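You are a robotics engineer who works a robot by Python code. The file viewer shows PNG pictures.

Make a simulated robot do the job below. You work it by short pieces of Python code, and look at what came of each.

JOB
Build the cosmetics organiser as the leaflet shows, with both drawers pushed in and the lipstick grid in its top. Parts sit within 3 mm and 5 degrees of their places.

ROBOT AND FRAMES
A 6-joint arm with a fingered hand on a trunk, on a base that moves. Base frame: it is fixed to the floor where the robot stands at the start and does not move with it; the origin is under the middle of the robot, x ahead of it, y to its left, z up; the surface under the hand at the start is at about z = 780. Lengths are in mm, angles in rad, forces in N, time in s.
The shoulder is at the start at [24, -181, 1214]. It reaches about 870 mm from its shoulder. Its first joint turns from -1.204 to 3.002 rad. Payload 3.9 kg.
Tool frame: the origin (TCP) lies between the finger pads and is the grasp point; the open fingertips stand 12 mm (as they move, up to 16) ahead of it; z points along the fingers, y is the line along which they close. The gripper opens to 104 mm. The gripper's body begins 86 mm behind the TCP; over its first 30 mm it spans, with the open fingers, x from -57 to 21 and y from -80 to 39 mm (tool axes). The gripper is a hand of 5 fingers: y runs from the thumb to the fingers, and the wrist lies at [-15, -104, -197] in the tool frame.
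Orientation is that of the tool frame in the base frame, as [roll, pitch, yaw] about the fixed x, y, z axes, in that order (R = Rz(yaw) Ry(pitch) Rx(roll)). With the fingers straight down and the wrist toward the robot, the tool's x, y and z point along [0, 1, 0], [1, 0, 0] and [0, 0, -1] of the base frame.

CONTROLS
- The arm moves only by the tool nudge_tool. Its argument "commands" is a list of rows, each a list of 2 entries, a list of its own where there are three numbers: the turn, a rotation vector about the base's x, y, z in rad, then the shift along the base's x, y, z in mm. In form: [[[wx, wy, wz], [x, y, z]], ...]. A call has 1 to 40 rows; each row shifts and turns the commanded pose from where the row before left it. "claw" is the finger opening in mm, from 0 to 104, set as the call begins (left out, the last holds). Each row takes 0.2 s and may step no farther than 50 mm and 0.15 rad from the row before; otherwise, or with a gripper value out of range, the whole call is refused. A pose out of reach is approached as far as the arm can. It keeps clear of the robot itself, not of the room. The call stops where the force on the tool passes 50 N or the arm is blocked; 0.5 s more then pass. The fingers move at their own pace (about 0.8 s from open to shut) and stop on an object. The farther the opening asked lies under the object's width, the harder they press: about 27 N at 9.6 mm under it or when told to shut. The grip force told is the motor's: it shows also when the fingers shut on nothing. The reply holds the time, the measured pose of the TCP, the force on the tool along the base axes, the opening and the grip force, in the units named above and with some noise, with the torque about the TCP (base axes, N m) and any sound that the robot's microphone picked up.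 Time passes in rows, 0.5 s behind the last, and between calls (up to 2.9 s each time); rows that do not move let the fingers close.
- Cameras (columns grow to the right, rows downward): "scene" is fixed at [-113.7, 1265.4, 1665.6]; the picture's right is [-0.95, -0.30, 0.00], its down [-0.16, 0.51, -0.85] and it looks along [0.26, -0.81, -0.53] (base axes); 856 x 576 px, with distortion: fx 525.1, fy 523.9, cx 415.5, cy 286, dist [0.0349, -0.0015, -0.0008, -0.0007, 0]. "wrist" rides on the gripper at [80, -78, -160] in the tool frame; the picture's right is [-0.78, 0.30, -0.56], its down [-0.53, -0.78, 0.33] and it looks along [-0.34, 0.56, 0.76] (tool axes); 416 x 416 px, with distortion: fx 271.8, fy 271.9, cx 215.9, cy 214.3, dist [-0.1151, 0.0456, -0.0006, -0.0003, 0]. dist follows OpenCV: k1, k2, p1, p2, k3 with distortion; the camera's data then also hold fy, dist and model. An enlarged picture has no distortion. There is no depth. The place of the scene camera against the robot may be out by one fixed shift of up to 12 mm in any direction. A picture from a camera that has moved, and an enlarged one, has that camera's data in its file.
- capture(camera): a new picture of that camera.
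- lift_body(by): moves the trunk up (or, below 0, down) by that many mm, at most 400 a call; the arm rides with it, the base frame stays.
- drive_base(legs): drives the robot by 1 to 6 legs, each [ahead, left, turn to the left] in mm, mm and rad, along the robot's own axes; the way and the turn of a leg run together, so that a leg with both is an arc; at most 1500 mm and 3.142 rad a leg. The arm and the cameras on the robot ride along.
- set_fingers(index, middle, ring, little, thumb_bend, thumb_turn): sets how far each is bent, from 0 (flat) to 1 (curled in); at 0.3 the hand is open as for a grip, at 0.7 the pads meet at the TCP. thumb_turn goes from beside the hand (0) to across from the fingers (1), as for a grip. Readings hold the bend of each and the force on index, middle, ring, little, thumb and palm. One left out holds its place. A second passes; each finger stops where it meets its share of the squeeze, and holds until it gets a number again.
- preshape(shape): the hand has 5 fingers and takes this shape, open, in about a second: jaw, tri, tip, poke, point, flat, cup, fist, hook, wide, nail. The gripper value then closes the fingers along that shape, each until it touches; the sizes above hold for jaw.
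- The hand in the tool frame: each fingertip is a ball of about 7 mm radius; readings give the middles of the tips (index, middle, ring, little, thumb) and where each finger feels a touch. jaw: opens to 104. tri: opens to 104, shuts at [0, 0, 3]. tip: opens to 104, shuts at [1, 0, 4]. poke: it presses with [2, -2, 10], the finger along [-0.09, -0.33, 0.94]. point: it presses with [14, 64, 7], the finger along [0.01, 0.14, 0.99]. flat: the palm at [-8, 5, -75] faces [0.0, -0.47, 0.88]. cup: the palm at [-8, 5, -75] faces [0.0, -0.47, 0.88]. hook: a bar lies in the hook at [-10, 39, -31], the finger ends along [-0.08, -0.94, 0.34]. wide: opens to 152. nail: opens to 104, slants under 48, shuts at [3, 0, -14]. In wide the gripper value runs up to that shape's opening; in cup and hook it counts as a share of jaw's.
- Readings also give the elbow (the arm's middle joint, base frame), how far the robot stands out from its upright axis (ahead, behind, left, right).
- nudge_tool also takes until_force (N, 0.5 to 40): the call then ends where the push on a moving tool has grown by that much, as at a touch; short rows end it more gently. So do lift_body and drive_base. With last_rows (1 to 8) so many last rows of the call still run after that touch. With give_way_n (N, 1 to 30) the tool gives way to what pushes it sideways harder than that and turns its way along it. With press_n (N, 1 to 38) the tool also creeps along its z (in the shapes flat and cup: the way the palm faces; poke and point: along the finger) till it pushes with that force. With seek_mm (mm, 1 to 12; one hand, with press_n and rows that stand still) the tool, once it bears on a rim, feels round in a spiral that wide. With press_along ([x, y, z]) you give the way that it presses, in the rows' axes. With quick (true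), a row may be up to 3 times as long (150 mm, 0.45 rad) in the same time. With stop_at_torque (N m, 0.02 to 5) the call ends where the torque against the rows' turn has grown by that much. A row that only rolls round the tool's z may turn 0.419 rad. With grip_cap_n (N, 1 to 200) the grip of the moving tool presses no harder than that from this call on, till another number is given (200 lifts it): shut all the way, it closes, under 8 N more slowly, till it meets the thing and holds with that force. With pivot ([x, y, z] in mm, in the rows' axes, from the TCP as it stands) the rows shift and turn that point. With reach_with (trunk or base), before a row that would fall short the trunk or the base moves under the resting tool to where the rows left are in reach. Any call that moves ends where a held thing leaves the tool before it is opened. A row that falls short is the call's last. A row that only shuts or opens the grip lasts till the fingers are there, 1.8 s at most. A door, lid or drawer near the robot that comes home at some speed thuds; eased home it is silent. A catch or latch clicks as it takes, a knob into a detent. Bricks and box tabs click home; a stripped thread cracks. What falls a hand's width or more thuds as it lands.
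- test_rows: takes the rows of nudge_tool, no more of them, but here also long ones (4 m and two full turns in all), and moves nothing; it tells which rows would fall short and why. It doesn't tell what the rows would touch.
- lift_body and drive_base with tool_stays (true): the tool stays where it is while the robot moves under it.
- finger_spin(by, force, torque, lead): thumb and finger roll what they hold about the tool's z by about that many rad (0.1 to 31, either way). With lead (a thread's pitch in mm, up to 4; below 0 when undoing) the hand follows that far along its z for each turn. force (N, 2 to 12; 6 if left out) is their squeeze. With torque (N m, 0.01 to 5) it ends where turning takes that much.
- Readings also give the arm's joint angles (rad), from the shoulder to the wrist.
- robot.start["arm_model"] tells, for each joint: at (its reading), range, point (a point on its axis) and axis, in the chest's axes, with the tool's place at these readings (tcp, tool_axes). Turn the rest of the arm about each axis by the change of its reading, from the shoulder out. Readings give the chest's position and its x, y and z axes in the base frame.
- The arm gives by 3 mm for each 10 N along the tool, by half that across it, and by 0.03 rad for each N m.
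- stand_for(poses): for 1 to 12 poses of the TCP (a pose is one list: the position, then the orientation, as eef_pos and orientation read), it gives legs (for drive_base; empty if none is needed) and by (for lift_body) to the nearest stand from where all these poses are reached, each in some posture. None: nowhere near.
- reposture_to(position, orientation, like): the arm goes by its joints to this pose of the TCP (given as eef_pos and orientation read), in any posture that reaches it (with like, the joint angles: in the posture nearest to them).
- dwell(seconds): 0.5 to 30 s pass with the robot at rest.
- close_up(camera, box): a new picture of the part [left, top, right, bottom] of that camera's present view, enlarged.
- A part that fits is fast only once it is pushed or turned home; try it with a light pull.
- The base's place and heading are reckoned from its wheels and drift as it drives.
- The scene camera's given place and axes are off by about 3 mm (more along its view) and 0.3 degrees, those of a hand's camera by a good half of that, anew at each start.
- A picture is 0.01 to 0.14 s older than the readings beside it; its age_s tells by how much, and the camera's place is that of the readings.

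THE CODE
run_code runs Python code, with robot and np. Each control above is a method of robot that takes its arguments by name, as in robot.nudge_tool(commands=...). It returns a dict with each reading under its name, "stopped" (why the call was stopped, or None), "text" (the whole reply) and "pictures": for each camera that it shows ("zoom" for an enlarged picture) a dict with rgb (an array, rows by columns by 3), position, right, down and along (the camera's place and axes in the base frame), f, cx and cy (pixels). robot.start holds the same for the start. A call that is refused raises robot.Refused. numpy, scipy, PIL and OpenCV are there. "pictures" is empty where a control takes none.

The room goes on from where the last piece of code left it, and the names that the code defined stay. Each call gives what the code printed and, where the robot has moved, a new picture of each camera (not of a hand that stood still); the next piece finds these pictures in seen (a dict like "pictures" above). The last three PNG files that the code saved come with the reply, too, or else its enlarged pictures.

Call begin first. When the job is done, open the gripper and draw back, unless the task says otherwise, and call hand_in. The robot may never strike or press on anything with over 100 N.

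Request:
begin()

```text
The code runs in /workdir/runs/start0.
clock: 0.0
eef_pos: [457.9, -214.0, 1047.0]
orientation: [-3.141, -0.002, 1.573]
force: [-0.2, 0.1, -0.1]
moment: [0.01, -0.02, 0.01]
finger_gap: 103.4
grasp_force: 0.1
shape: jaw
bend: [0.3, 0.3, 0.3, 0.3, 0.3, 0.97]
finger forces: [0.1, 0.1, 0.1, 0.1, 0.1, 0.0]
fingertips: [[5.7, 57.6, 3.5], [-11.4, 59.0, 3.6], [-27.0, 59.1, 0.0], [-42.3, 57.2, -19.4], [0.3, -58.3, 2.8]]
joint angles: [0.682, 0.552, 0.0, 2.124, -2.522, 2.018, -2.833]
elbow: [212.6, -356.2, 1003.1]
trunk travel left (down, up): [-319.0, 138.0]
robot x, y, heading: [-4.0, 3.8, 0.007]
stands out: [535.0, 284.0, 284.0, 430.0]
chest position: [-15.0, -4.3, 1214.7]
chest axes: [[0.9986, 0.0002, -0.0528], [0.0, 1.0, 0.0028], [0.0528, -0.0028, 0.9986]]
at 0 s; pictures: scene, wrist
```

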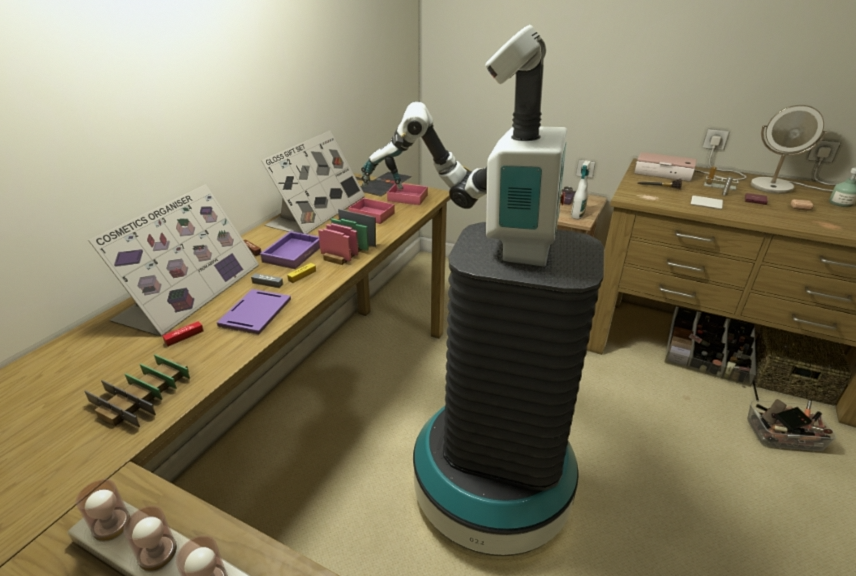

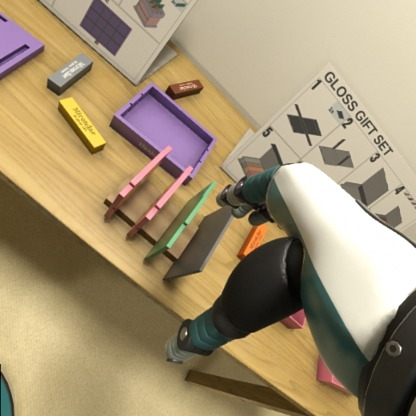

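```python
import numpy as np, cv2, json
from PIL import Image
print({k:(v if k not in('pictures',) else list(v.keys())) for k,v in robot.start.items() if k!='text'})
def save(p,name):
    Image.fromarray(p['rgb']).save(name)
r=robot.close_up(camera='scene',box=[80,175,260,345]); save(r['pictures']['zoom'],'a.png'); print(r['pictures']['zoom']['rgb'].shape, {k:v for k,v in r['pictures']['zoom'].items() if k!='rgb'})
r=robot.close_up(camera='scene',box=[230,160,440,310]); save(r['pictures']['zoom'],'b.png')
r=robot.close_up(camera='scene',box=[70,260,310,440]); save(r['pictures']['zoom'],'c.png')
```

```text
{'stopped': None, 'clock': 0.0, 'eef_pos': [457.9, -214.0, 1047.0], 'orientation': [-3.141, -0.002, 1.573], 'force': [-0.2, 0.1, -0.1], 'moment': [0.01, -0.02, 0.01], 'finger_gap': 103.4, 'grasp_force': 0.1, 'shape': 'jaw', 'bend': [0.3, 0.3, 0.3, 0.3, 0.3, 0.97], 'finger forces': [0.1, 0.1, 0.1, 0.1, 0.1, 0.0], 'fingertips': [[5.7, 57.6, 3.5], [-11.4, 59.0, 3.6], [-27.0, 59.1, 0.0], [-42.3, 57.2, -19.4], [0.3, -58.3, 2.8]], 'joint angles': [0.682, 0.552, 0.0, 2.124, -2.522, 2.018, -2.833], 'elbow': [212.6, -356.2, 1003.1], 'trunk travel left (down, up)': [-319.0, 138.0], 'robot x, y, heading': [-4.0, 3.8, 0.007], 'stands out': [535.0, 284.0, 284.0, 430.0], 'chest position': [-15.0, -4.3, 1214.7], 'chest axes': [[0.9986, 0.0002, -0.0528], [0.0, 1.0, 0.0028], [0.0528, -0.0028, 0.9986]], 'pictures': ['scene', 'wrist'], 'arm_model': {'at': [0.6819, 0.55083, 0.0, 2.12407, -2.52165, 2.01812, -2.83215], 'range': [[-1.15192, 2.96706], [-0.40143, 2.56563], [0.0, 0.0], [0.03491, 2.51327], [-2.86234, 2.86234], [-2.00713, 2.00713], [-3.00197, 3.00197]], 'point': [[38.5, -108.2, 1.3], [38.4, -177.9, 1.5], [91.8, -230.0, -64.0], [239.6, -351.7, -197.9], [302.0, -338.1, -119.0], [365.3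, -222.2, 50.8], [400.8, -222.3, 8.7]], 'axis': [[-0.0001, -1.0, 0.0028], [-0.7756, -0.0017, -0.6312], [0.0, 0.0, 0.0], [-0.3305, -0.8509, 0.4083], [0.3773, 0.2775, 0.8835], [-0.2336, 0.9517, -0.1991], [0.6447, -0.0016, -0.7644]], 'slides': [False, False, False, False, False, False, False], 'tcp': [480.4, -207.6, -140.5], 'tool_axes': [[-0.0009, 1.0, -0.0029], [0.9985, 0.001, 0.0548], [0.0548, -0.0028, -0.9985]]}}
(575, 856, 3) {'position': array([-113.7, 1265.4, 1665.6]), 'right': array([-0.9532, -0.3025,  0.    ]), 'down': array([-0.1617,  0.5095, -0.8451]), 'along': array([ 0.2556, -0.8056, -0.5345]), 'f': 1780.8, 'cx': 1250.4, 'cy': 374.9, 'age_s': 0.074}
at 0 s; pictures: a.png, b.png, c.png
```

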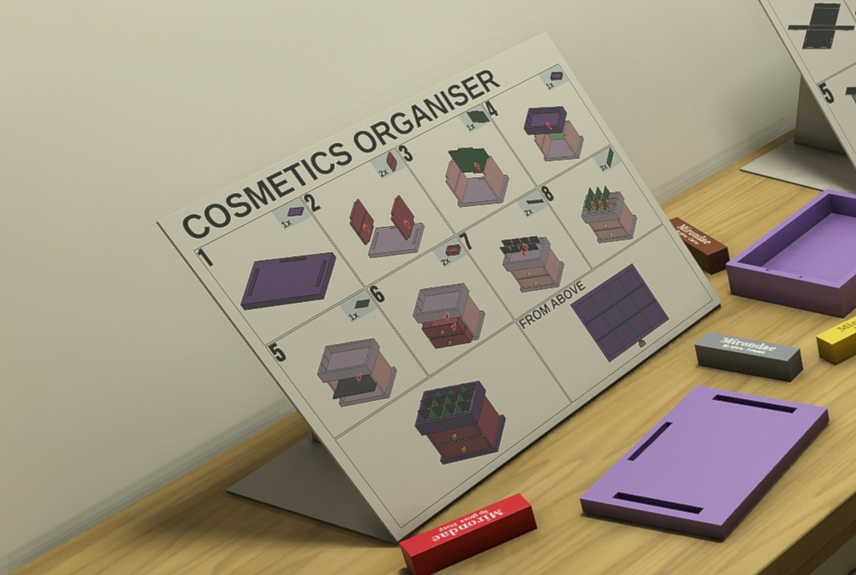

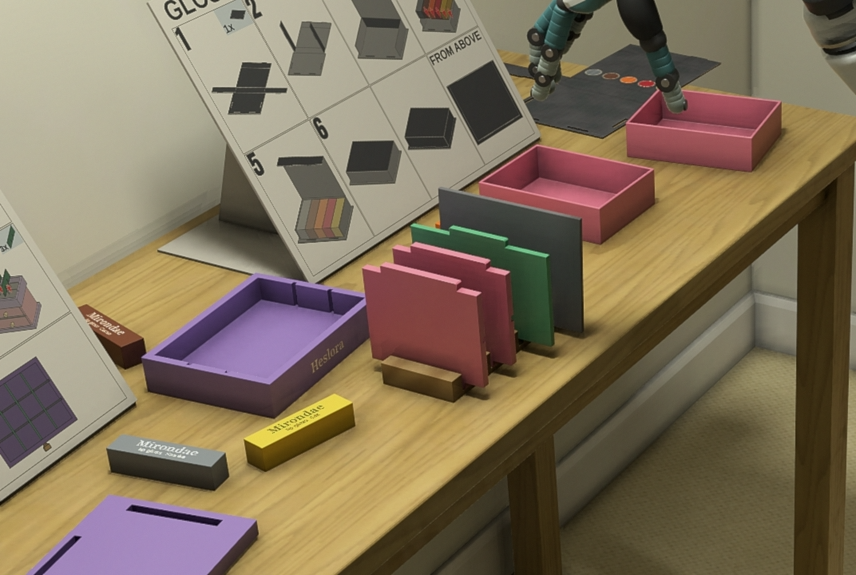

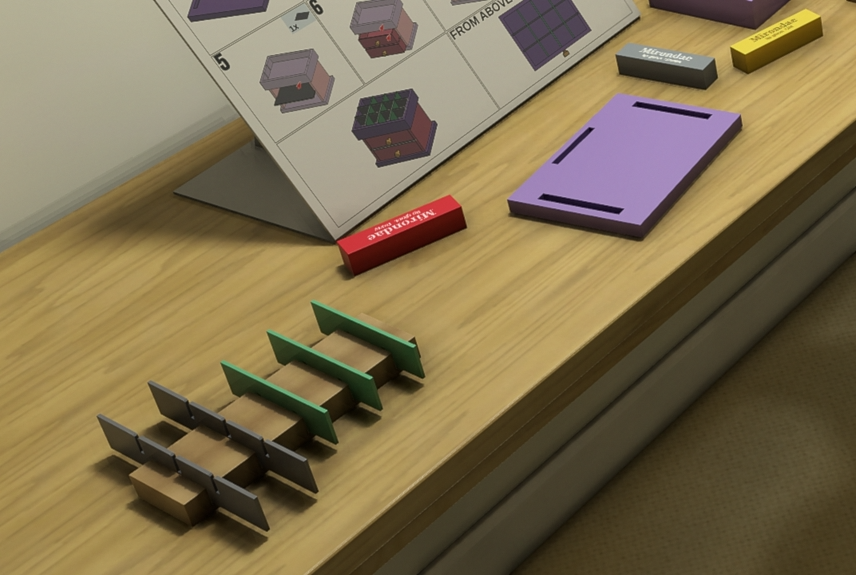

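```python
r=robot.close_up(camera='scene',box=[105,215,185,290]); save(r['pictures']['zoom'],'a.png')
r=robot.close_up(camera='scene',box=[165,190,245,265]); save(r['pictures']['zoom'],'b.png')
r=robot.close_up(camera='scene',box=[130,245,250,325]); save(r['pictures']['zoom'],'c.png')
```

```text
at 0 s; pictures: a.png, b.png, c.png
```

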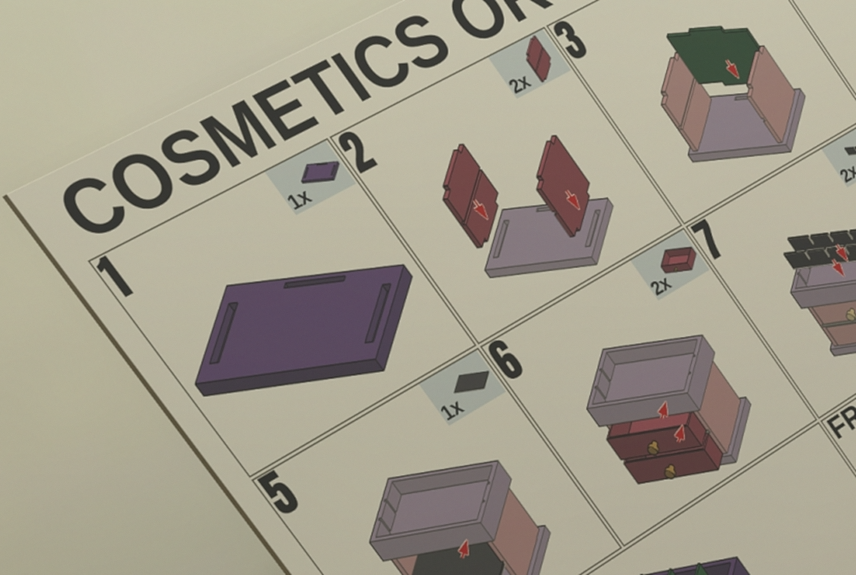

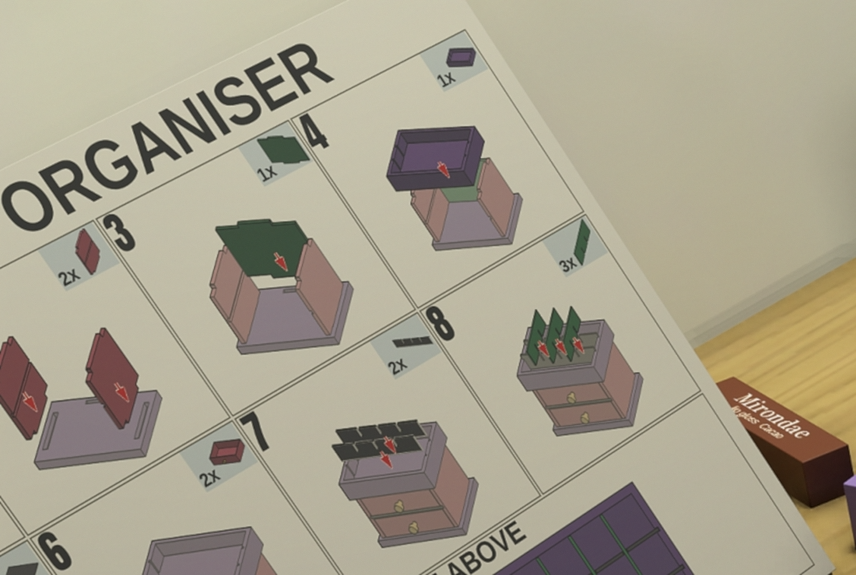

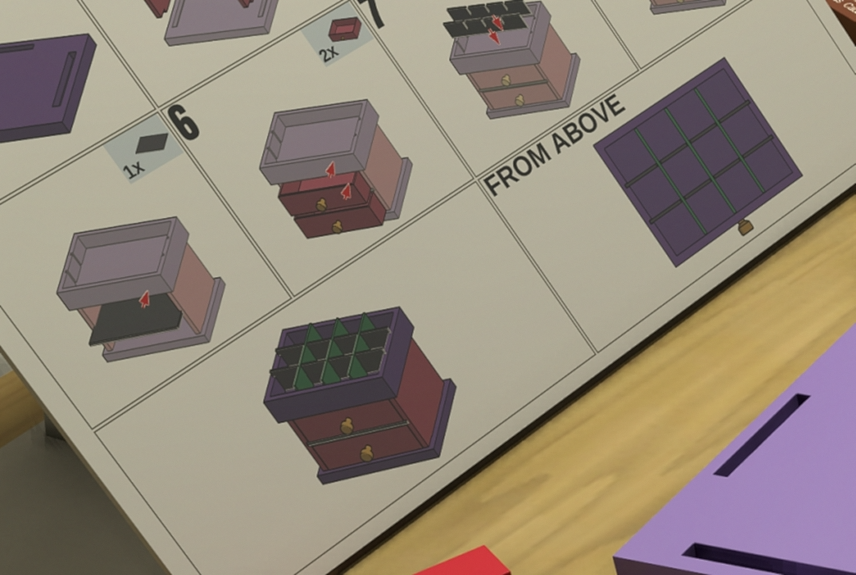

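```python
from scipy.spatial.transform import Rotation as Rot
import time
def Rm(o): return Rot.from_euler('xyz',o).as_matrix()
def camR(p): return np.array([p['right'],p['down'],p['along']],float)  # rows
def Kd(p):
    K=np.array([[p['f'],0,p['cx']],[0,p.get('fy',p['f']),p['cy']],[0,0,1]],float)
    d=np.array(p.get('dist',[0,0,0,0,0]),float)
    return K,d
def ray(p,uv):
    K,d=Kd(p)
    n=cv2.undistortPoints(np.array([[uv]],float),K,d)[0,0]
    v=camR(p).T@np.array([n[0],n[1],1.0]); return np.array(p['position'],float),v/np.linalg.norm(v)
def onz(p,uv,z):
    o,v=ray(p,uv); return o+v*(z-o[2])/v[2]
def proj(p,X):
    X=np.atleast_2d(np.array(X,float)); K,d=Kd(p)
    c=(X-np.array(p['position']))@camR(p).T
    uv,_=cv2.projectPoints(c,np.zeros(3),np.zeros(3),K,d); return uv[:,0]
def tri(obs):
    A=np.zeros((3,3));b=np.zeros(3)
    rs=[ray(p,uv) for p,uv in obs]
    for o,v in rs:
        M=np.eye(3)-np.outer(v,v);A+=M;b+=M@o
    X=np.linalg.solve(A,b)
    return X,[float(np.linalg.norm(np.cross(X-o,v))) for o,v in rs]
np.set_printoptions(precision=2,suppress=True,linewidth=160)
S0=robot.start['pictures']['scene'];W0=robot.start['pictures']['wrist']
print({k:v for k,v in S0.items() if k!='rgb'});print({k:v for k,v in W0.items() if k!='rgb'})
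for n,uv,z in [('base c1',(218,322),790),('base c2',(257,331),790),('base c3',(291,296),790),('base c4',(252,290),790),
 ('tray',(262,261),780),('tray',(294,267),780),('tray',(319,245),780),('rack',(335,263),780),('rack',(375,245),780),('dr1',(378,221),780),('dr2',(418,203),780),('strips',(135,427),780),('strips',(188,380),780),('edge',(300,305),780),('edge',(448,192),780),('edge',(130,460),780),('leaf',(163,333),780),('leaf',(258,262),780),('leaf',(305,232),780),('leaf',(363,196),780)]:
    print(n,onz(S0,uv,z))
```

```text
{'position': array([-113.7, 1265.4, 1665.6]), 'right': array([-0.95, -0.3 ,  0.  ]), 'down': array([-0.16,  0.51, -0.85]), 'along': array([ 0.26, -0.81, -0.53]), 'f': 525.1, 'cx': 415.5, 'cy': 286.0, 'fy': 523.9, 'dist': array([ 0.03, -0.  , -0.  , -0.  ,  0.  ]), 'model': 'radial', 'age_s': 0.074}
{'position': array([ 382. , -134.5, 1205.7]), 'right': array([ 0.3 , -0.78,  0.56]), 'down': array([-0.78, -0.54, -0.33]), 'along': array([ 0.56, -0.33, -0.76]), 'f': 271.8, 'cx': 215.9, 'cy': 214.3, 'fy': 271.9, 'dist': array([-0.12,  0.05, -0.  , -0.  ,  0.  ]), 'model': 'radial', 'age_s': 0.049}
base c1 [774.7  293.37 790.  ]
base c2 [648.59 297.3  790.  ]
base c3 [646.35 113.6  790.  ]
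base c4 [776.44 119.71 790.  ]
tray [855.23 -63.24 780.  ]
tray [732.37 -59.93 780.  ]
tray [ 723.81 -227.72  780.  ]
rack [ 613.76 -126.07  780.  ]
rack [ 532.34 -288.94  780.  ]
dr1 [ 594.4 -480.3  780. ]
dr2 [ 497.58 -696.06  780.  ]
strips [720.49 670.13 780.  ]
strips [708.97 509.45 780.  ]
edge [605.53 135.93 780.  ]
edge [ 407.87 -851.03  780.  ]
edge [664.87 745.62 780.  ]
leaf [896.26 370.79 780.  ]
leaf [864.35 -53.1  780.  ]
leaf [ 820.7  -306.39  780.  ]
leaf [ 746.49 -695.73  780.  ]
at 0 s; pictures: none, as the robot has not moved
```

```python
np.set_printoptions(precision=3,suppress=True,linewidth=160)
AM=robot.start['arm_model']
ST={'r':robot.start}
def upd(r):
    if 'eef_pos' in r: ST['r']=r
    return r
def pos(): return np.array(ST['r']['eef_pos'],float)
def ori(): return Rm(ST['r']['orientation'])
def eul(R): return [float(a) for a in Rot.from_matrix(R).as_euler('xyz')]
def Rz(a): return Rot.from_rotvec([0,0,a]).as_matrix()
def Rv(v): return Rot.from_rotvec(v).as_matrix()
RD=np.array([[0,1,0],[1,0,0],[0,0,-1.]]).T
def down(yaw_deg): return Rz(np.radians(yaw_deg))@RD
q0=np.array(AM['at']);PT=np.array(AM['point']);AX=np.array(AM['axis']);RG=np.array(AM['range'])
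T0p=np.array(AM['tcp']);T0R=np.array(AM['tool_axes']).T
def fk_chest(q):
    R=np.eye(3);t=np.zeros(3);pts=[]
    for i in range(7):
        pts.append(R@PT[i]+t)
        if i==2: continue
        Ri=Rv(AX[i]/np.linalg.norm(AX[i])*(q[i]-q0[i]))
        t=t+R@(PT[i]-Ri@PT[i]);R=R@Ri
    return R@T0p+t,R@T0R,np.array(pts)
def chest(r=None):
    r=r or ST['r']; return np.array(r['chest position']),np.array(r['chest axes']).T
def fk(q,ch=None):
    c,C=ch or chest();p,R,pts=fk_chest(q);return c+C@p,C@R,c+pts@C.T
from scipy.optimize import least_squares
IDX=[0,1,3,4,5,6]
def ik(p,R,qi=None,ch=None):
    qi=np.array(ST['r']['joint angles'] if qi is None else qi,float)
    def f(x):
        q=np.zeros(7);q[IDX]=x;pp,RR,_=fk(q,ch)
        return np.r_[pp-p,200*Rot.from_matrix(RR@R.T).as_rotvec()]
    x0=np.clip(qi[IDX],RG[IDX,0]+1e-3,RG[IDX,1]-1e-3)
    s=least_squares(f,x0,bounds=(RG[IDX,0],RG[IDX,1]))
    q=np.zeros(7);q[IDX]=s.x;return q,float(np.linalg.norm(s.fun))
print(fk(np.array(robot.start['joint angles'])))
def mkrows(p0,R0,p1,R1,step=30,astep=0.1,minrows=1):
    dp=np.array(p1,float)-p0;w=Rot.from_matrix(R1@R0.T).as_rotvec()
    n=int(max(minrows,np.ceil(np.linalg.norm(dp)/step),np.ceil(np.linalg.norm(w)/astep)))
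    return [[[float(a) for a in w/n],[float(a) for a in dp/n]] for _ in range(n)]
for name,p,R in [('rack',[620,-150,900],down(90)),('rack',[620,-150,900],down(-90)),('rack',[620,-150,900],down(0)),('base',[700,200,900],down(0)),('base',[700,200,900],down(90)),('look',[600,100,1000],down(0)),('look',[550,-450,1000],down(0))]:
    print(name,ik(np.array(p),R))
    r=robot.test_rows(commands=[[list(Rot.from_matrix(R@ori().T).as_rotvec()),list(np.array(p)-pos())]]);print(r['text'])
```

```text
(array([ 457.367, -211.954, 1048.513]), array([[-0.001,  1.   ,  0.002],
       [ 1.   ,  0.001, -0.002],
       [-0.002,  0.002, -1.   ]]), array([[  23.515, -112.496, 1213.662],
       [  23.425, -182.197, 1213.672],
       [  73.263, -234.201, 1145.353],
       [ 213.717, -355.728, 1003.624],
       [ 280.202, -342.314, 1079.148],
       [ 352.474, -226.772, 1245.578],
       [ 385.712, -226.826, 1201.671]]))
rack (array([ 0.483,  0.426,  0.   ,  1.849, -2.329,  1.478, -3.002]), 305.7913442855503)
would fall short: row 1 (row 1: joint 6 at its end (1 is at the shoulder); short by 201.0 mm and 1.396 rad; another posture of the arm reaches the last pose; with reach_with the robot looks for a place from which the rows are in reach)
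fingertips at the last pose, as now bent (base frame): [[614.0, -90.0, 898.0], [631.0, -89.0, 897.0], [648.0, -89.0, 901.0], [663.0, -91.0, 920.0], [620.0, -207.0, 899.0]]
rack (array([ 0.767,  0.266,  0.   ,  1.353, -2.862,  1.884, -1.668]), 148.9941607418902)
would fall short: row 1 (row 1: joint 5 at its end (1 is at the shoulder); short by 220.0 mm and 1.536 rad; another posture of the arm reaches the last pose; with reach_with the robot looks for a place from which the rows are in reach)
fingertips at the last pose, as now bent (base frame): [[626.0, -206.0, 898.0], [609.0, -207.0, 897.0], [592.0, -207.0, 901.0], [577.0, -205.0, 920.0], [620.0, -89.0, 899.0]]
rack (array([ 0.637,  0.198,  0.   ,  1.52 , -2.862,  1.435, -3.002]), 37.726273809116705)
would fall short: row 1 (row 1: joint 6 at its end (1 is at the shoulder); short by 136.0 mm and 0.0 rad; another posture of the arm reaches the last pose; with reach_with the robot looks for a place from which the rows are in reach)
fingertips at the last pose, as now bent (base frame): [[678.0, -142.0, 898.0], [679.0, -159.0, 897.0], [679.0, -176.0, 901.0], [677.0, -191.0, 920.0], [561.0, -148.0, 899.0]]
base (array([ 1.34 , -0.314,  0.   ,  0.035, -2.862,  0.618, -3.002]), 95.12151060845983)
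would fall short: row 1 (row 1: joint 5 at its end (1 is at the shoulder); short by 490.0 mm and 0.0 rad; no clear posture reaches the last pose from here; it does with the base 0.0 mm ahead and 300.0 to the left; with reach_with the robot looks for a place from which the rows are in reach)
fingertips at the last pose, as now bent (base frame): [[758.0, 208.0, 898.0], [759.0, 191.0, 897.0], [759.0, 174.0, 901.0], [757.0, 159.0, 920.0], [641.0, 202.0, 899.0]]
base (array([ 1.431, -0.397,  0.   ,  0.035, -2.862,  0.821, -3.002]), 290.12644638025887)
would fall short: row 1 (row 1: joint 5, 6 at its end (1 is at the shoulder); short by 457.0 mm and 1.431 rad; no clear posture reaches the last pose from here; it does with the base 71.0 mm ahead and 71.0 to the left and the trunk moved by -300.0; with reach_with the robot looks for a place from which the rows are in reach)
fingertips at the last pose, as now bent (base frame): [[694.0, 260.0, 898.0], [711.0, 261.0, 897.0], [728.0, 261.0, 901.0], [743.0, 259.0, 920.0], [700.0, 143.0, 899.0]]
look (array([ 0.899, -0.193,  0.   ,  1.291, -2.862,  1.562, -3.002]), 101.17641579997922)
would fall short: row 1 (row 1: joint 5 at its end (1 is at the shoulder); short by 336.0 mm and 0.017 rad; no clear posture reaches the last pose from here; it does with the base -141.0 mm ahead and 141.0 to the left and the trunk moved by -150.0; with reach_with the robot looks for a place from which the rows are in reach)
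fingertips at the last pose, as now bent (base frame): [[658.0, 108.0, 998.0], [659.0, 91.0, 997.0], [659.0, 74.0, 1001.0], [657.0, 59.0, 1020.0], [541.0, 102.0, 999.0]]
look (array([ 0.516,  1.022,  0.   ,  1.554, -2.23 ,  1.293, -3.002]), 43.17200407140973)
would fall short: row 1 (row 1: joint 6 at its end (1 is at the shoulder); short by 109.0 mm and 0.0 rad; another posture of the arm reaches the last pose; with reach_with the robot looks for a place from which the rows are in reach)
fingertips at the last pose, as now bent (base frame): [[608.0, -442.0, 998.0], [609.0, -459.0, 997.0], [609.0, -476.0, 1001.0], [607.0, -491.0, 1020.0], [491.0, -448.0, 999.0]]
at 0 s; pictures: scene, wrist
```

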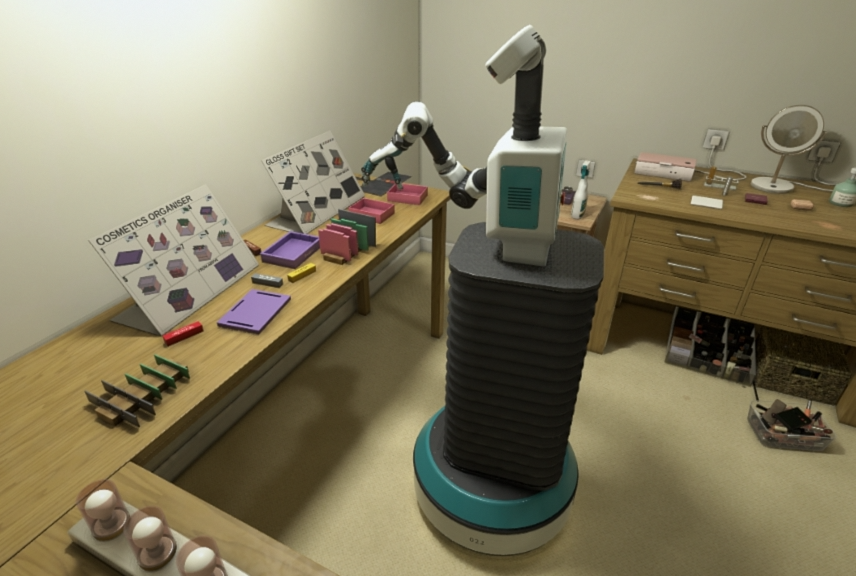

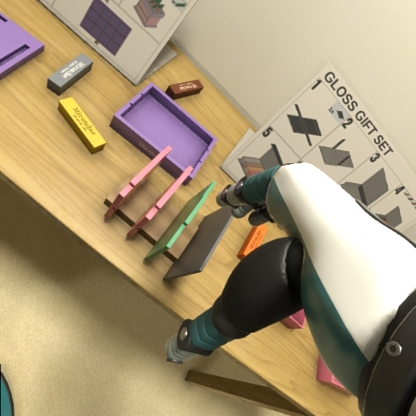

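```python
def margin(q): return float(np.min(np.minimum(q[IDX]-RG[IDX,0],RG[IDX,1]-q[IDX])))
rng=np.random.default_rng(0)
def allik(p,R,ch=None,n=14):
    out=[]
    for k in range(n):
        qi=rng.uniform(RG[:,0],RG[:,1]) if k else np.array([0.6,0.5,0,1.7,0.5,-1.5,0.3])
        q,e=ik(np.array(p,float),R,qi,ch)
        if e<1 and not any(np.abs(q-o).max()<0.05 for o in out): out.append(q)
    return out
t=time.time()
for yaw in (0,45,90,135,180,-45,-90):
    print('yaw',yaw)
    for q in allik([520,-150,880],down(yaw)): print('   ',q,round(margin(q),2),fk(q)[2][3].round())
print(time.time()-t)
```

```text
yaw 0
    [ 0.395 -0.295  0.     1.869 -0.281 -1.554 -0.085] 0.11 [158. -86. 925.]
yaw 45
    [ 0.482 -0.012  0.     1.841  0.437 -1.762 -0.586] 0.24 [ 189. -178.  925.]
    [ 0.496  0.312  0.     1.597 -2.391  1.549  2.467] 0.46 [ 186. -284.  942.]
yaw 90
    [ 0.719  0.26   0.     1.186 -2.254  1.863  1.672] 0.14 [ 245. -267.  981.]
yaw 135
yaw 180
yaw -45
    [ 0.415 -0.16   0.     1.929  2.532  1.752 -2.617] 0.24 [ 168. -130.  919.]
yaw -90
7.79353928565979
at 0 s; pictures: none, as the robot has not moved
```

```python
AXn=AX/np.maximum(np.linalg.norm(AX,axis=1,keepdims=True),1e-9)
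def skew(a): return np.array([[0,-a[2],a[1]],[a[2],0,-a[0]],[-a[1],a[0],0]])
SK=[skew(a) for a in AXn];SK2=[s@s for s in SK];I3=np.eye(3)
def fkJ(q):
    R=I3;t=np.zeros(3);P=[];A=[]
    for i in IDX:
        P.append(R@PT[i]+t);A.append(R@AXn[i])
        d=q[i]-q0[i];Ri=I3+np.sin(d)*SK[i]+(1-np.cos(d))*SK2[i]
        t=t+R@(PT[i]-Ri@PT[i]);R=R@Ri
    p=R@T0p+t;P=np.array(P);A=np.array(A);D=p-P
    Jv=np.stack([A[:,1]*D[:,2]-A[:,2]*D[:,1],A[:,2]*D[:,0]-A[:,0]*D[:,2],A[:,0]*D[:,1]-A[:,1]*D[:,0]])
    return p,R@T0R,np.vstack([Jv,200*A.T]),P
def logR(E):
    v=np.array([E[2,1]-E[1,2],E[0,2]-E[2,0],E[1,0]-E[0,1]])/2;s=np.linalg.norm(v);c=(np.trace(E)-1)/2
    return v if s<1e-9 else v/s*np.arctan2(s,c)
def ik(p,R,qi=None,ch=None,it=40):
    c,C=ch or chest();pt=C.T@(np.array(p,float)-c);Rt=C.T@R
    q=np.array(ST['r']['joint angles'] if qi is None else qi,float)
    for k in range(it):
        pp,RR,J,_=fkJ(q);e=np.r_[pt-pp,200*logR(Rt@RR.T)];n=np.linalg.norm(e)
        if n<0.3: break
        dq=np.linalg.solve(J.T@J+(1+0.002*n*n)*np.eye(6),J.T@e);m=np.abs(dq).max()
        if m>0.5:dq*=0.5/m
        q[IDX]=np.clip(q[IDX]+dq,RG[IDX,0],RG[IDX,1])
    return q,float(n)
def sigmin(q): return float(np.linalg.svd(fkJ(q)[2],compute_uv=False)[-1])
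QA=np.array([0.6,0.4,0,1.5,0.3,-1.4,0.0]);QB=np.array([0.6,0.4,0,1.5,-2.3,1.6,2.3])
c0,C0=chest(robot.start)
def wsmap(R,z,dz=0,qi=QA,xs=range(300,751,50),ys=range(200,-701,-75)):
    print('     '+' '.join('%4d'%y for y in ys))
    for x in list(xs)[::-1]:
        row=[]
        for y in ys:
            q,e=ik([x,y,z],R,qi,(c0+[0,0,dz],C0),it=25);row.append('%4.2f'%margin(q) if e<1 else '   .')
        print('%4d '%x+' '.join(row))
t=time.time()
for yaw in (0,45,90):
    for dz in (0,-120):
        print('yaw',yaw,'dz',dz);wsmap(down(yaw),880,dz)
print(time.time()-t)
```

```text
yaw 0 dz 0
      200  125   50  -25 -100 -175 -250 -325 -400 -475 -550 -625 -700
 750    .    .    .    .    . 0.31    .    .    .    .    .    .    .
 700    .    .    . 0.04 0.16 0.30 0.44 0.58 0.56    .    .    .    .
 650    .    .    .    . 0.12 0.28 0.45 0.61 0.75 0.78    .    .    .
 600    .    .    .    . 0.06 0.25 0.46 0.58 0.65 0.73 0.80    .    .
 550    .    .    .    .    . 0.22 0.45 0.51 0.62 0.72 0.78 0.62    .
 500    .    .    .    .    . 0.18 0.39 0.49 0.65 0.81 0.87 0.84    .
 450    .    .    .    .    . 0.12 0.34 0.36 0.46 0.63 0.85 1.04 0.69
 400    .    .    .    .    . 0.05 0.17 0.20    .    .    .    .    .
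 350    .    .    .    .    .    . 0.01    .    .    .    .    .    .
 300    .    .    .    .    .    .    .    .    .    .    .    .    .
yaw 0 dz -120
      200  125   50  -25 -100 -175 -250 -325 -400 -475 -550 -625 -700
 750    .    .    . 0.08 0.19 0.31 0.44    .    .    .    .    .    .
 700    .    .    . 0.02 0.15 0.29 0.44 0.58 0.67    .    .    .    .
 650    .    .    .    . 0.10 0.27 0.38 0.41 0.48 0.58    .    .    .
 600    .    .    .    . 0.03 0.24 0.25 0.29 0.37 0.47 0.57    .    .
 550    .    .    .    .    . 0.15 0.13 0.20 0.33 0.45 0.53 0.59    .
 500    .    .    .    .    . 0.06 0.03 0.16 0.40 0.60 0.66 0.61    .
 450    .    .    .    .    .    .    . 0.23    .    .    . 0.83 0.61
 400    .    .    .    .    .    .    .    .    .    .    .    . 0.90
 350    .    .    .    .    .    .    .    .    .    .    .    .    .
 300    .    .    .    .    .    .    .    .    .    .    .    .    .
yaw 45 dz 0
      200  125   50  -25 -100 -175 -250 -325 -400 -475 -550 -625 -700
 750    .    .    .    .    .    .    .    .    .    .    .    .    .
 700    .    .    . 0.19 0.31 0.44    .    .    .    .    .    .    .
 650    .    . 0.01 0.14 0.29 0.45 0.51 0.54    .    .    .    .    .
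 600    .    .    . 0.09 0.27 0.39 0.41 0.44 0.47    .    .    .    .
 550    .    .    . 0.02 0.24 0.30 0.35 0.41 0.45 0.45    .    .    .
 500    .    .    .    . 0.20 0.24 0.34 0.47 0.53 0.51 0.43    .    .
 450    .    .    .    . 0.14 0.19 0.40 0.53 0.71 0.71 0.54    .    .
 400    .    .    .    . 0.07 0.18 0.25 0.36    . 0.77 0.82 0.45    .
 350    .    .    .    .    . 0.04 0.09    .    .    .    . 0.69    .
 300    .    .    .    .    .    .    .    .    .    .    .    .    .
yaw 45 dz -120
      200  125   50  -25 -100 -175 -250 -325 -400 -475 -550 -625 -700
 750    .    .    .    .    .    .    .    .    .    .    .    .    .
 700    .    . 0.06 0.17 0.30 0.44 0.48    .    .    .    .    .    .
 650    .    .    . 0.13 0.28 0.27 0.28 0.31 0.41    .    .    .    .
 600    .    .    . 0.07 0.15 0.14 0.16 0.21 0.24 0.31    .    .    .
 550    .    .    .    . 0.02 0.03 0.10 0.19 0.23 0.23    .    .    .
 500    .    .    .    .    .    . 0.10 0.26 0.34 0.32 0.22    .    .
 450    .    .    .    .    .    . 0.20 0.43 0.62 0.59 0.37 0.17    .
 400    .    .    .    .    .    . 0.13    .    .    .    . 0.29    .
 350    .    .    .    .    .    .    .    .    .    .    .    .    .
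 300    .    .    .    .    .    .    .    .    .    .    .    .    .
yaw 90 dz 0
      200  125   50  -25 -100 -175 -250 -325 -400 -475 -550 -625 -700
 750    .    .    .    .    .    .    .    .    .    .    .    .    .
 700    .    .    .    .    .    .    .    .    .    .    .    .    .
 650    .    .    .    .    .    .    .    .    .    .    .    .    .
 600    .    . 0.09 0.21 0.18 0.15 0.16    .    .    .    .    .    .
 550    .    . 0.02 0.09 0.04 0.02 0.02 0.03 0.14    .    .    .    .
 500    .    .    .    .    .    .    . 0.00    .    .    .    .    .
 450    .    .    .    .    .    . 0.02 0.07 0.05    .    .    .    .
 400    .    .    .    .    .    . 0.12 0.22 0.22 0.11    .    .    .
 350    .    .    .    .    . 0.02 0.33 0.49 0.53 0.37 0.10    .    .
 300    .    .    .    .    . 0.08 0.18    .    .    . 0.42    .    .
yaw 90 dz -120
      200  125   50  -25 -100 -175 -250 -325 -400 -475 -550 -625 -700
 750    .    .    .    .    .    .    .    .    .    .    .    .    .
 700    .    .    .    .    .    .    .    .    .    .    .    .    .
 650    .    .    . 0.24 0.23    .    .    .    .    .    .    .    .
 600    .    . 0.07 0.03    .    .    . 0.00    .    .    .    .    .
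 550    .    .    .    .    .    .    .    .    .    .    .    .    .
 500    .    .    .    .    .    .    .    .    .    .    .    .    .
 450    .    .    .    .    .    .    .    .    .    .    .    .    .
 400    .    .    .    .    .    . 0.04 0.14 0.11    .    .    .    .
 350    .    .    .    .    . 0.00 0.26 0.43 0.56 0.34    .    .    .
 300    .    .    .    .    .    .    .    .    .    .    .    .    .
6.150945425033569
at 0 s; pictures: none, as the robot has not moved
```

```python
RCT=camR(W0)@Rm(robot.start['orientation']); PCT=Rm(robot.start['orientation']).T@(W0['position']-np.array(robot.start['eef_pos']))
print(RCT,PCT)
def brief(r,extra=True):
    print('t',r.get('clock'),'pos',np.round(r['eef_pos'],1),'ori',np.round(np.degrees(r['orientation']),1),'F',r['force'],'M',r['moment'],'gap',r['finger_gap'],'gf',r['grasp_force'],'stop',r['stopped'])
    if extra: print('   q',r['joint angles'],'base',r['robot x, y, heading'],'ff',r['finger forces'],'chest',r['chest position'])
p=[470,-420,1020];R=down(20)
q,e=ik(p,R,QA);print(q,e,margin(q))
r=upd(robot.reposture_to(position=p,orientation=eul(R),like=[float(a) for a in q]));print(r['text'])
```

```text
[[-0.776  0.294 -0.558]
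 [-0.534 -0.777  0.333]
 [-0.336  0.556  0.76 ]] [  79.984  -75.819 -158.495]
[ 0.29   1.252  0.     1.963  1.337 -1.267  0.045] 0.018921466638519447 0.5506638942155206
clock: 8.3
eef_pos: [470.0, -420.2, 1020.1]
orientation: [-3.142, 0.0, 1.916]
force: [-0.3, -0.4, 0.2]
moment: [-0.01, 0.03, 0.01]
finger_gap: 103.6
grasp_force: 0.0
shape: jaw
bend: [0.3, 0.3, 0.3, 0.3, 0.3, 0.97]
finger forces: [0.0, 0.0, 0.0, 0.1, 0.1, 0.0]
fingertips: [[5.7, 57.6, 3.5], [-11.4, 59.0, 3.6], [-27.0, 59.1, 0.0], [-42.3, 57.2, -19.4], [0.3, -58.3, 2.8]]
joint angles: [0.29, 1.257, 0.0, 1.977, 1.33, -1.269, 0.063]
elbow: [76.9, -495.4, 1122.0]
trunk travel left (down, up): [-319.0, 138.0]
robot x, y, heading: [-4.0, 3.8, 0.007]
stands out: [548.0, 284.0, 284.0, 574.0]
chest position: [-15.1, -5.1, 1214.8]
chest axes: [[0.9986, 0.0002, -0.0522], [0.0, 1.0, 0.004], [0.0522, -0.0039, 0.9986]]
at 8 s; pictures: scene, wrist
```

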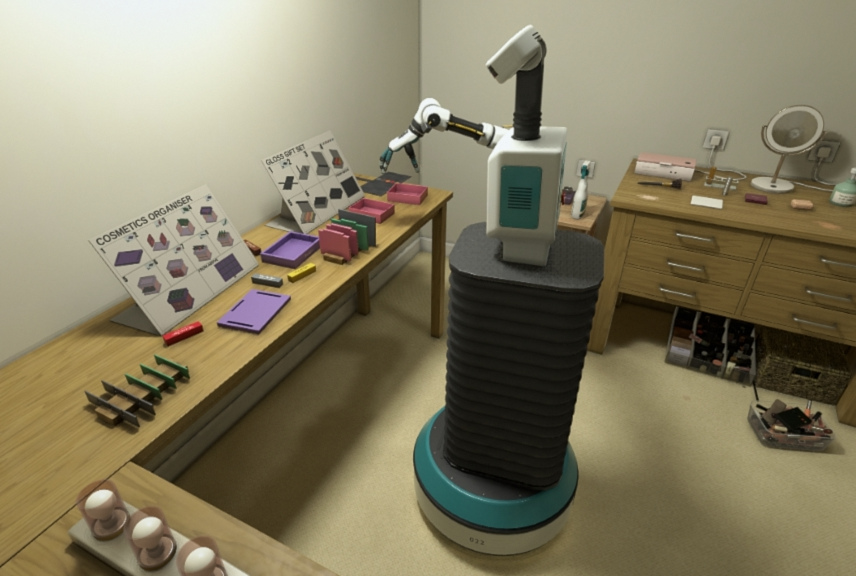

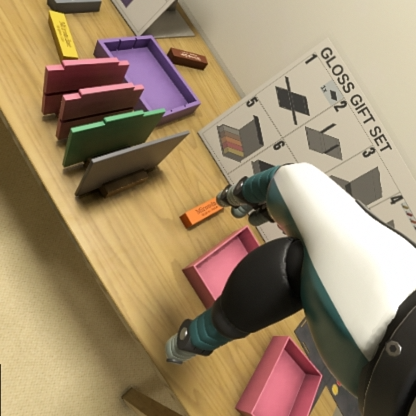

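```python
import pickle,os
PICS={}
def zoom(cam,box,name=None,key=None):
    r=robot.close_up(camera=cam,box=[int(b) for b in box]);p=r['pictures']['zoom']
    if name: save(p,name)
    if key: PICS[key]=p
    return p
def cap(cam,key=None):
    r=robot.capture(camera=cam);upd(r);p=r['pictures'][cam]
    if key: PICS[key]=p
    return p
def checkpath(p1,R1,p0=None,R0=None,qi=None,verbose=False):
    p=pos() if p0 is None else np.array(p0,float);R=ori() if R0 is None else R0
    q=np.array(ST['r']['joint angles'] if qi is None else qi);mm=9;ee=0;dq=0;sm=1e9
    for w,d in mkrows(p,R,p1,R1,20,0.08):
        p=p+d;R=Rv(w)@R;qn,e=ik(p,R,q);dq=max(dq,np.abs(qn-q).max());q=qn;mm=min(mm,margin(q));ee=max(ee,e);sm=min(sm,sigmin(q))
    if verbose: print('path margin %.2f err %.1f dq %.2f sig %.0f'%(mm,ee,dq,sm),q)
    return ee<1.5 and dq<0.6,q,mm
def nudge(rows,**k):
    r=None
    for i in range(0,len(rows),40):
        r=upd(robot.nudge_tool(commands=rows[i:i+40],**k))
        if r['stopped']: break
    return r
Z=[[0,0,0],[0,0,0]]
def goto(p,R=None,step=30,astep=0.1,fix=1,check=True,**k):
    R=ori() if R is None else R;p=np.array(p,float)
    if check:
        ok,q,mm=checkpath(p,R)
        if not ok: checkpath(p,R,verbose=True);raise RuntimeError('path not feasible')
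    r=nudge(mkrows(pos(),ori(),p,R,step,astep),**k)
    for i in range(fix):
        if r['stopped']: break
        e=np.linalg.norm(p-pos());a=np.linalg.norm(logR(R@ori().T))
        if e>0.6 or a>0.005:
            if e>15: print('large error',e,a);break
            r=nudge(mkrows(pos(),ori(),p,R,step,astep))
    if r['stopped']: print('STOPPED',r['stopped'])
    return r
W1=cap('wrist','w1')
zoom('wrist',[30,40,210,220],'a.png','w1a');zoom('wrist',[170,216,370,416],'b.png','w1b')
print(PICS['w1a']['rgb'].shape,{k:v for k,v in PICS['w1a'].items() if k!='rgb'})
```

```text
(416, 416, 3) {'position': array([ 369.7, -370.3, 1179.6]), 'right': array([ 0.542, -0.628,  0.558]), 'down': array([-0.55 , -0.767, -0.33 ]), 'along': array([ 0.635, -0.128, -0.761]), 'f': 584.2, 'cx': 428.5, 'cy': 402.1, 'age_s': 0.03}
at 8 s; pictures: a.png, b.png
```

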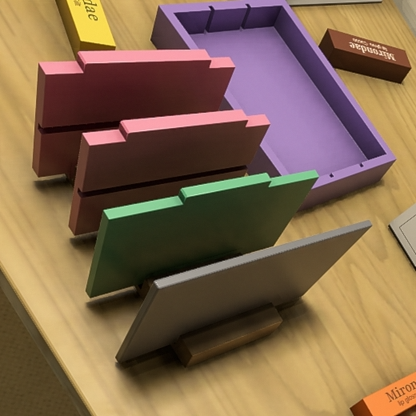

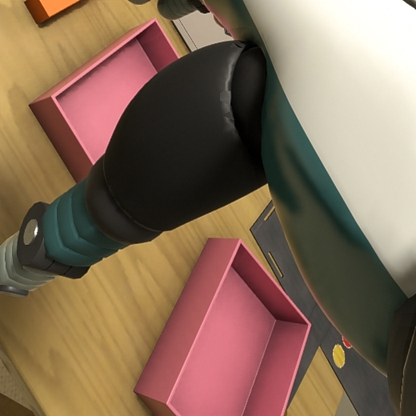

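```python
def hires(cam,box,scale=4,key=None,name=None):
    W,H=(416,416) if cam=='wrist' else (856,576)
    l,t,r,b=box
    tw,th=W/scale*0.86,H/scale*0.86
    nx=int(np.ceil((r-l)/(tw*0.93)));ny=int(np.ceil((b-t)/(th*0.93)))
    if nx==1: tw=r-l
    if ny==1: th=b-t
    xs=np.linspace(l,r-tw,nx);ys=np.linspace(t,b-th,ny)
    tiles=[robot.close_up(camera=cam,box=[int(x),int(y),int(np.ceil(x+tw)),int(np.ceil(y+th))])['pictures']['zoom'] for y in ys for x in xs]
    f=(271.8 if cam=='wrist' else 525.1)*scale
    ext=np.array([[(-0.5-p['cx'])/p['f'],(-0.5-p['cy'])/p['f'],(p['rgb'].shape[1]-0.5-p['cx'])/p['f'],(p['rgb'].shape[0]-0.5-p['cy'])/p['f']] for p in tiles])
    x0,y0,x1,y1=ext[:,0].min(),ext[:,1].min(),ext[:,2].max(),ext[:,3].max()
    cx,cy=-x0*f,-y0*f;w,h=int((x1-x0)*f),int((y1-y0)*f)
    acc=np.zeros((h,w,3),np.float32);wt=np.zeros((h,w),np.float32)
    for p in tiles:
        s=f/p['f'];M=np.array([[s,0,cx-s*p['cx']],[0,s,cy-s*p['cy']]])
        hh,ww=p['rgb'].shape[:2]
        m=np.minimum.outer(np.minimum(np.arange(hh),np.arange(hh)[::-1]),np.minimum(np.arange(ww),np.arange(ww)[::-1])).astype(np.float32)+0.01
        m=np.minimum(m,20)
        mw=cv2.warpAffine(m,M,(w,h));acc+=cv2.warpAffine(p['rgb'].astype(np.float32),M,(w,h),flags=cv2.INTER_CUBIC,borderMode=cv2.BORDER_REPLICATE)*mw[...,None];wt+=mw
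    img=np.clip(acc/np.maximum(wt,1e-6)[...,None],0,255).astype(np.uint8)
    out={'rgb':img,'f':f,'cx':cx,'cy':cy,'cam':cam}
    for k in('position','right','down','along'): out[k]=np.mean([p[k] for p in tiles],axis=0)
    U,_,Vt=np.linalg.svd(camR(out));Rr=U@Vt;out['right'],out['down'],out['along']=Rr
    out['tcp']=pos();out['R']=ori();out['base']=list(ST['r']['robot x, y, heading'])
    out['spread']=np.std([p['position'] for p in tiles],axis=0)
    if key: PICS[key]=out
    if name: save(out,name)
    return out
t=time.time()
h=hires('wrist',[30,25,215,210],5,'w1h','a.png');print(h['rgb'].shape,h['spread'],time.time()-t)
h=hires('scene',[310,200,390,270],6,'s_rack','b.png');print(h['rgb'].shape,h['spread'],time.time()-t)
h=hires('scene',[340,170,440,230],6,'s_dr','c.png');print(h['rgb'].shape,h['spread'],time.time()-t)
```

```text
(1004, 1004, 3) [0. 0. 0.] 5.523540735244751
(420, 626, 3) [0. 0. 0.] 7.103963613510132
(402, 598, 3) [0. 0. 0.] 8.488630056381226
at 8 s; pictures: a.png, b.png, c.png
```

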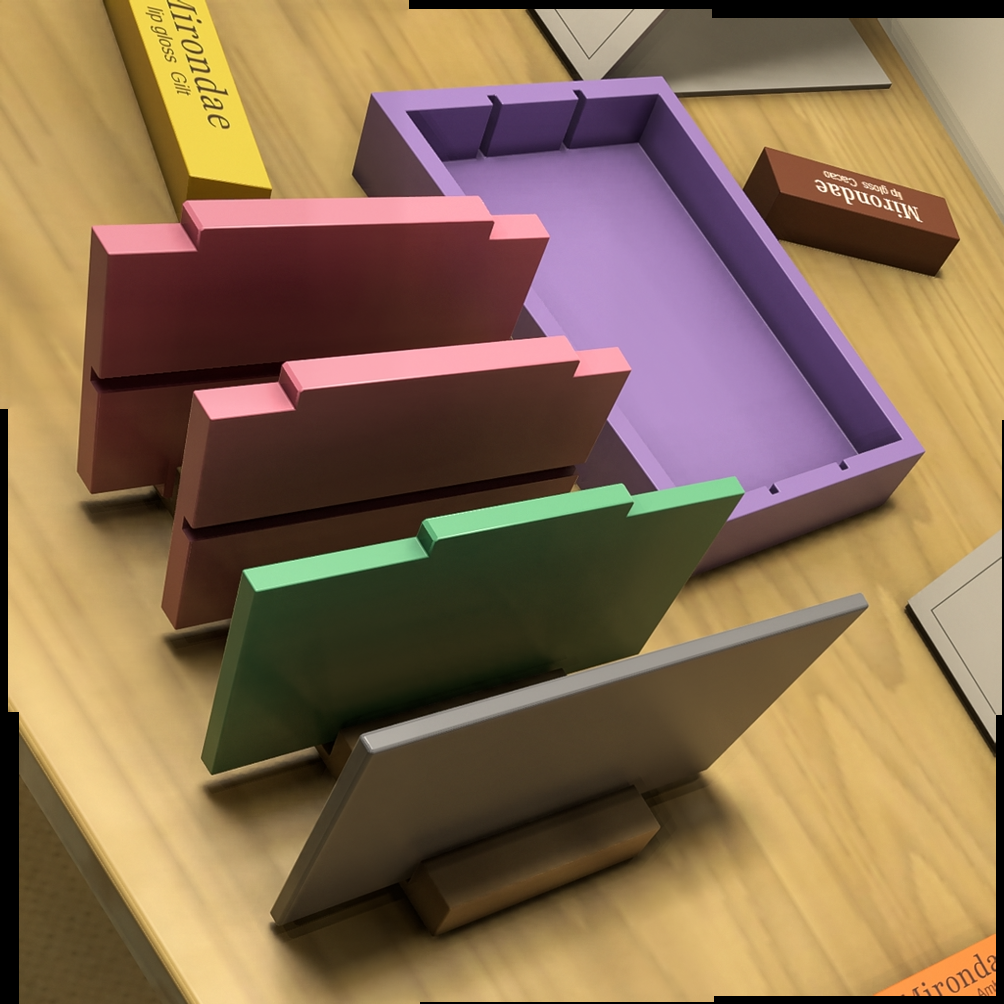

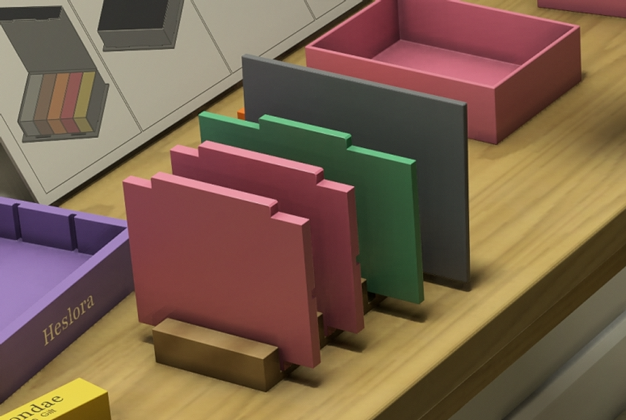

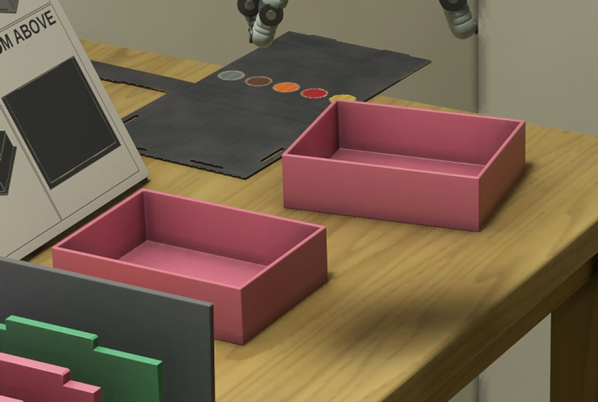

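```python
def lookpose(target,R,dist,uv=(130,130)):
    n=np.array([(uv[0]-215.9)/271.8,(uv[1]-214.3)/271.9,1]);n/=np.linalg.norm(n)
    d=R@RCT.T@n
    return np.array(target)-d*dist-R@PCT
def tilt(yaw,ax=0,ay=0): return down(yaw)@Rv(np.radians([ax,0,0]))@Rv(np.radians([0,ay,0]))
cands=[]
for tg in ([640,-230,800],[620,-480,800],[560,-720,800]):
  for yaw in (-50,-25,0,30,60,85):
    for ax,ay in ((0,0),(25,0),(25,20),(0,25),(-15,0)):
        R=tilt(yaw,ax,ay);p=lookpose(tg,R,450)
        q,e=ik(p,R,QA)
        if e<1 and margin(q)>0.12 and p[2]>930: print(tg,yaw,ax,ay,p.round(),q.round(2),round(margin(q),2))
```

```text
[640, -230, 800] 0 0 0 [ 426. -341.  984.] [ 0.05  1.15  0.    2.35  0.84 -1.37  0.72] 0.16
[640, -230, 800] 30 0 0 [ 510. -433.  984.] [ 0.54  0.91  0.    1.69  1.21 -1.53 -0.35] 0.48
[620, -480, 800] -25 25 20 [ 425. -574. 1013.] [ 0.6   1.16  0.    1.33  1.27 -1.72  0.44] 0.29
[620, -480, 800] 0 25 0 [ 504. -591. 1058.] [ 1.47  0.65  0.    0.51  0.22 -1.78 -0.57] 0.23
[560, -720, 800] -50 25 0 [ 401. -703. 1058.] [ 1.43  0.9   0.    0.48  0.15 -1.72  0.04] 0.29
[560, -720, 800] -50 25 20 [ 344. -723. 1013.] [ 0.68  1.3   0.    0.86  1.19 -1.6   0.38] 0.41
at 8 s; pictures: none, as the robot has not moved
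```

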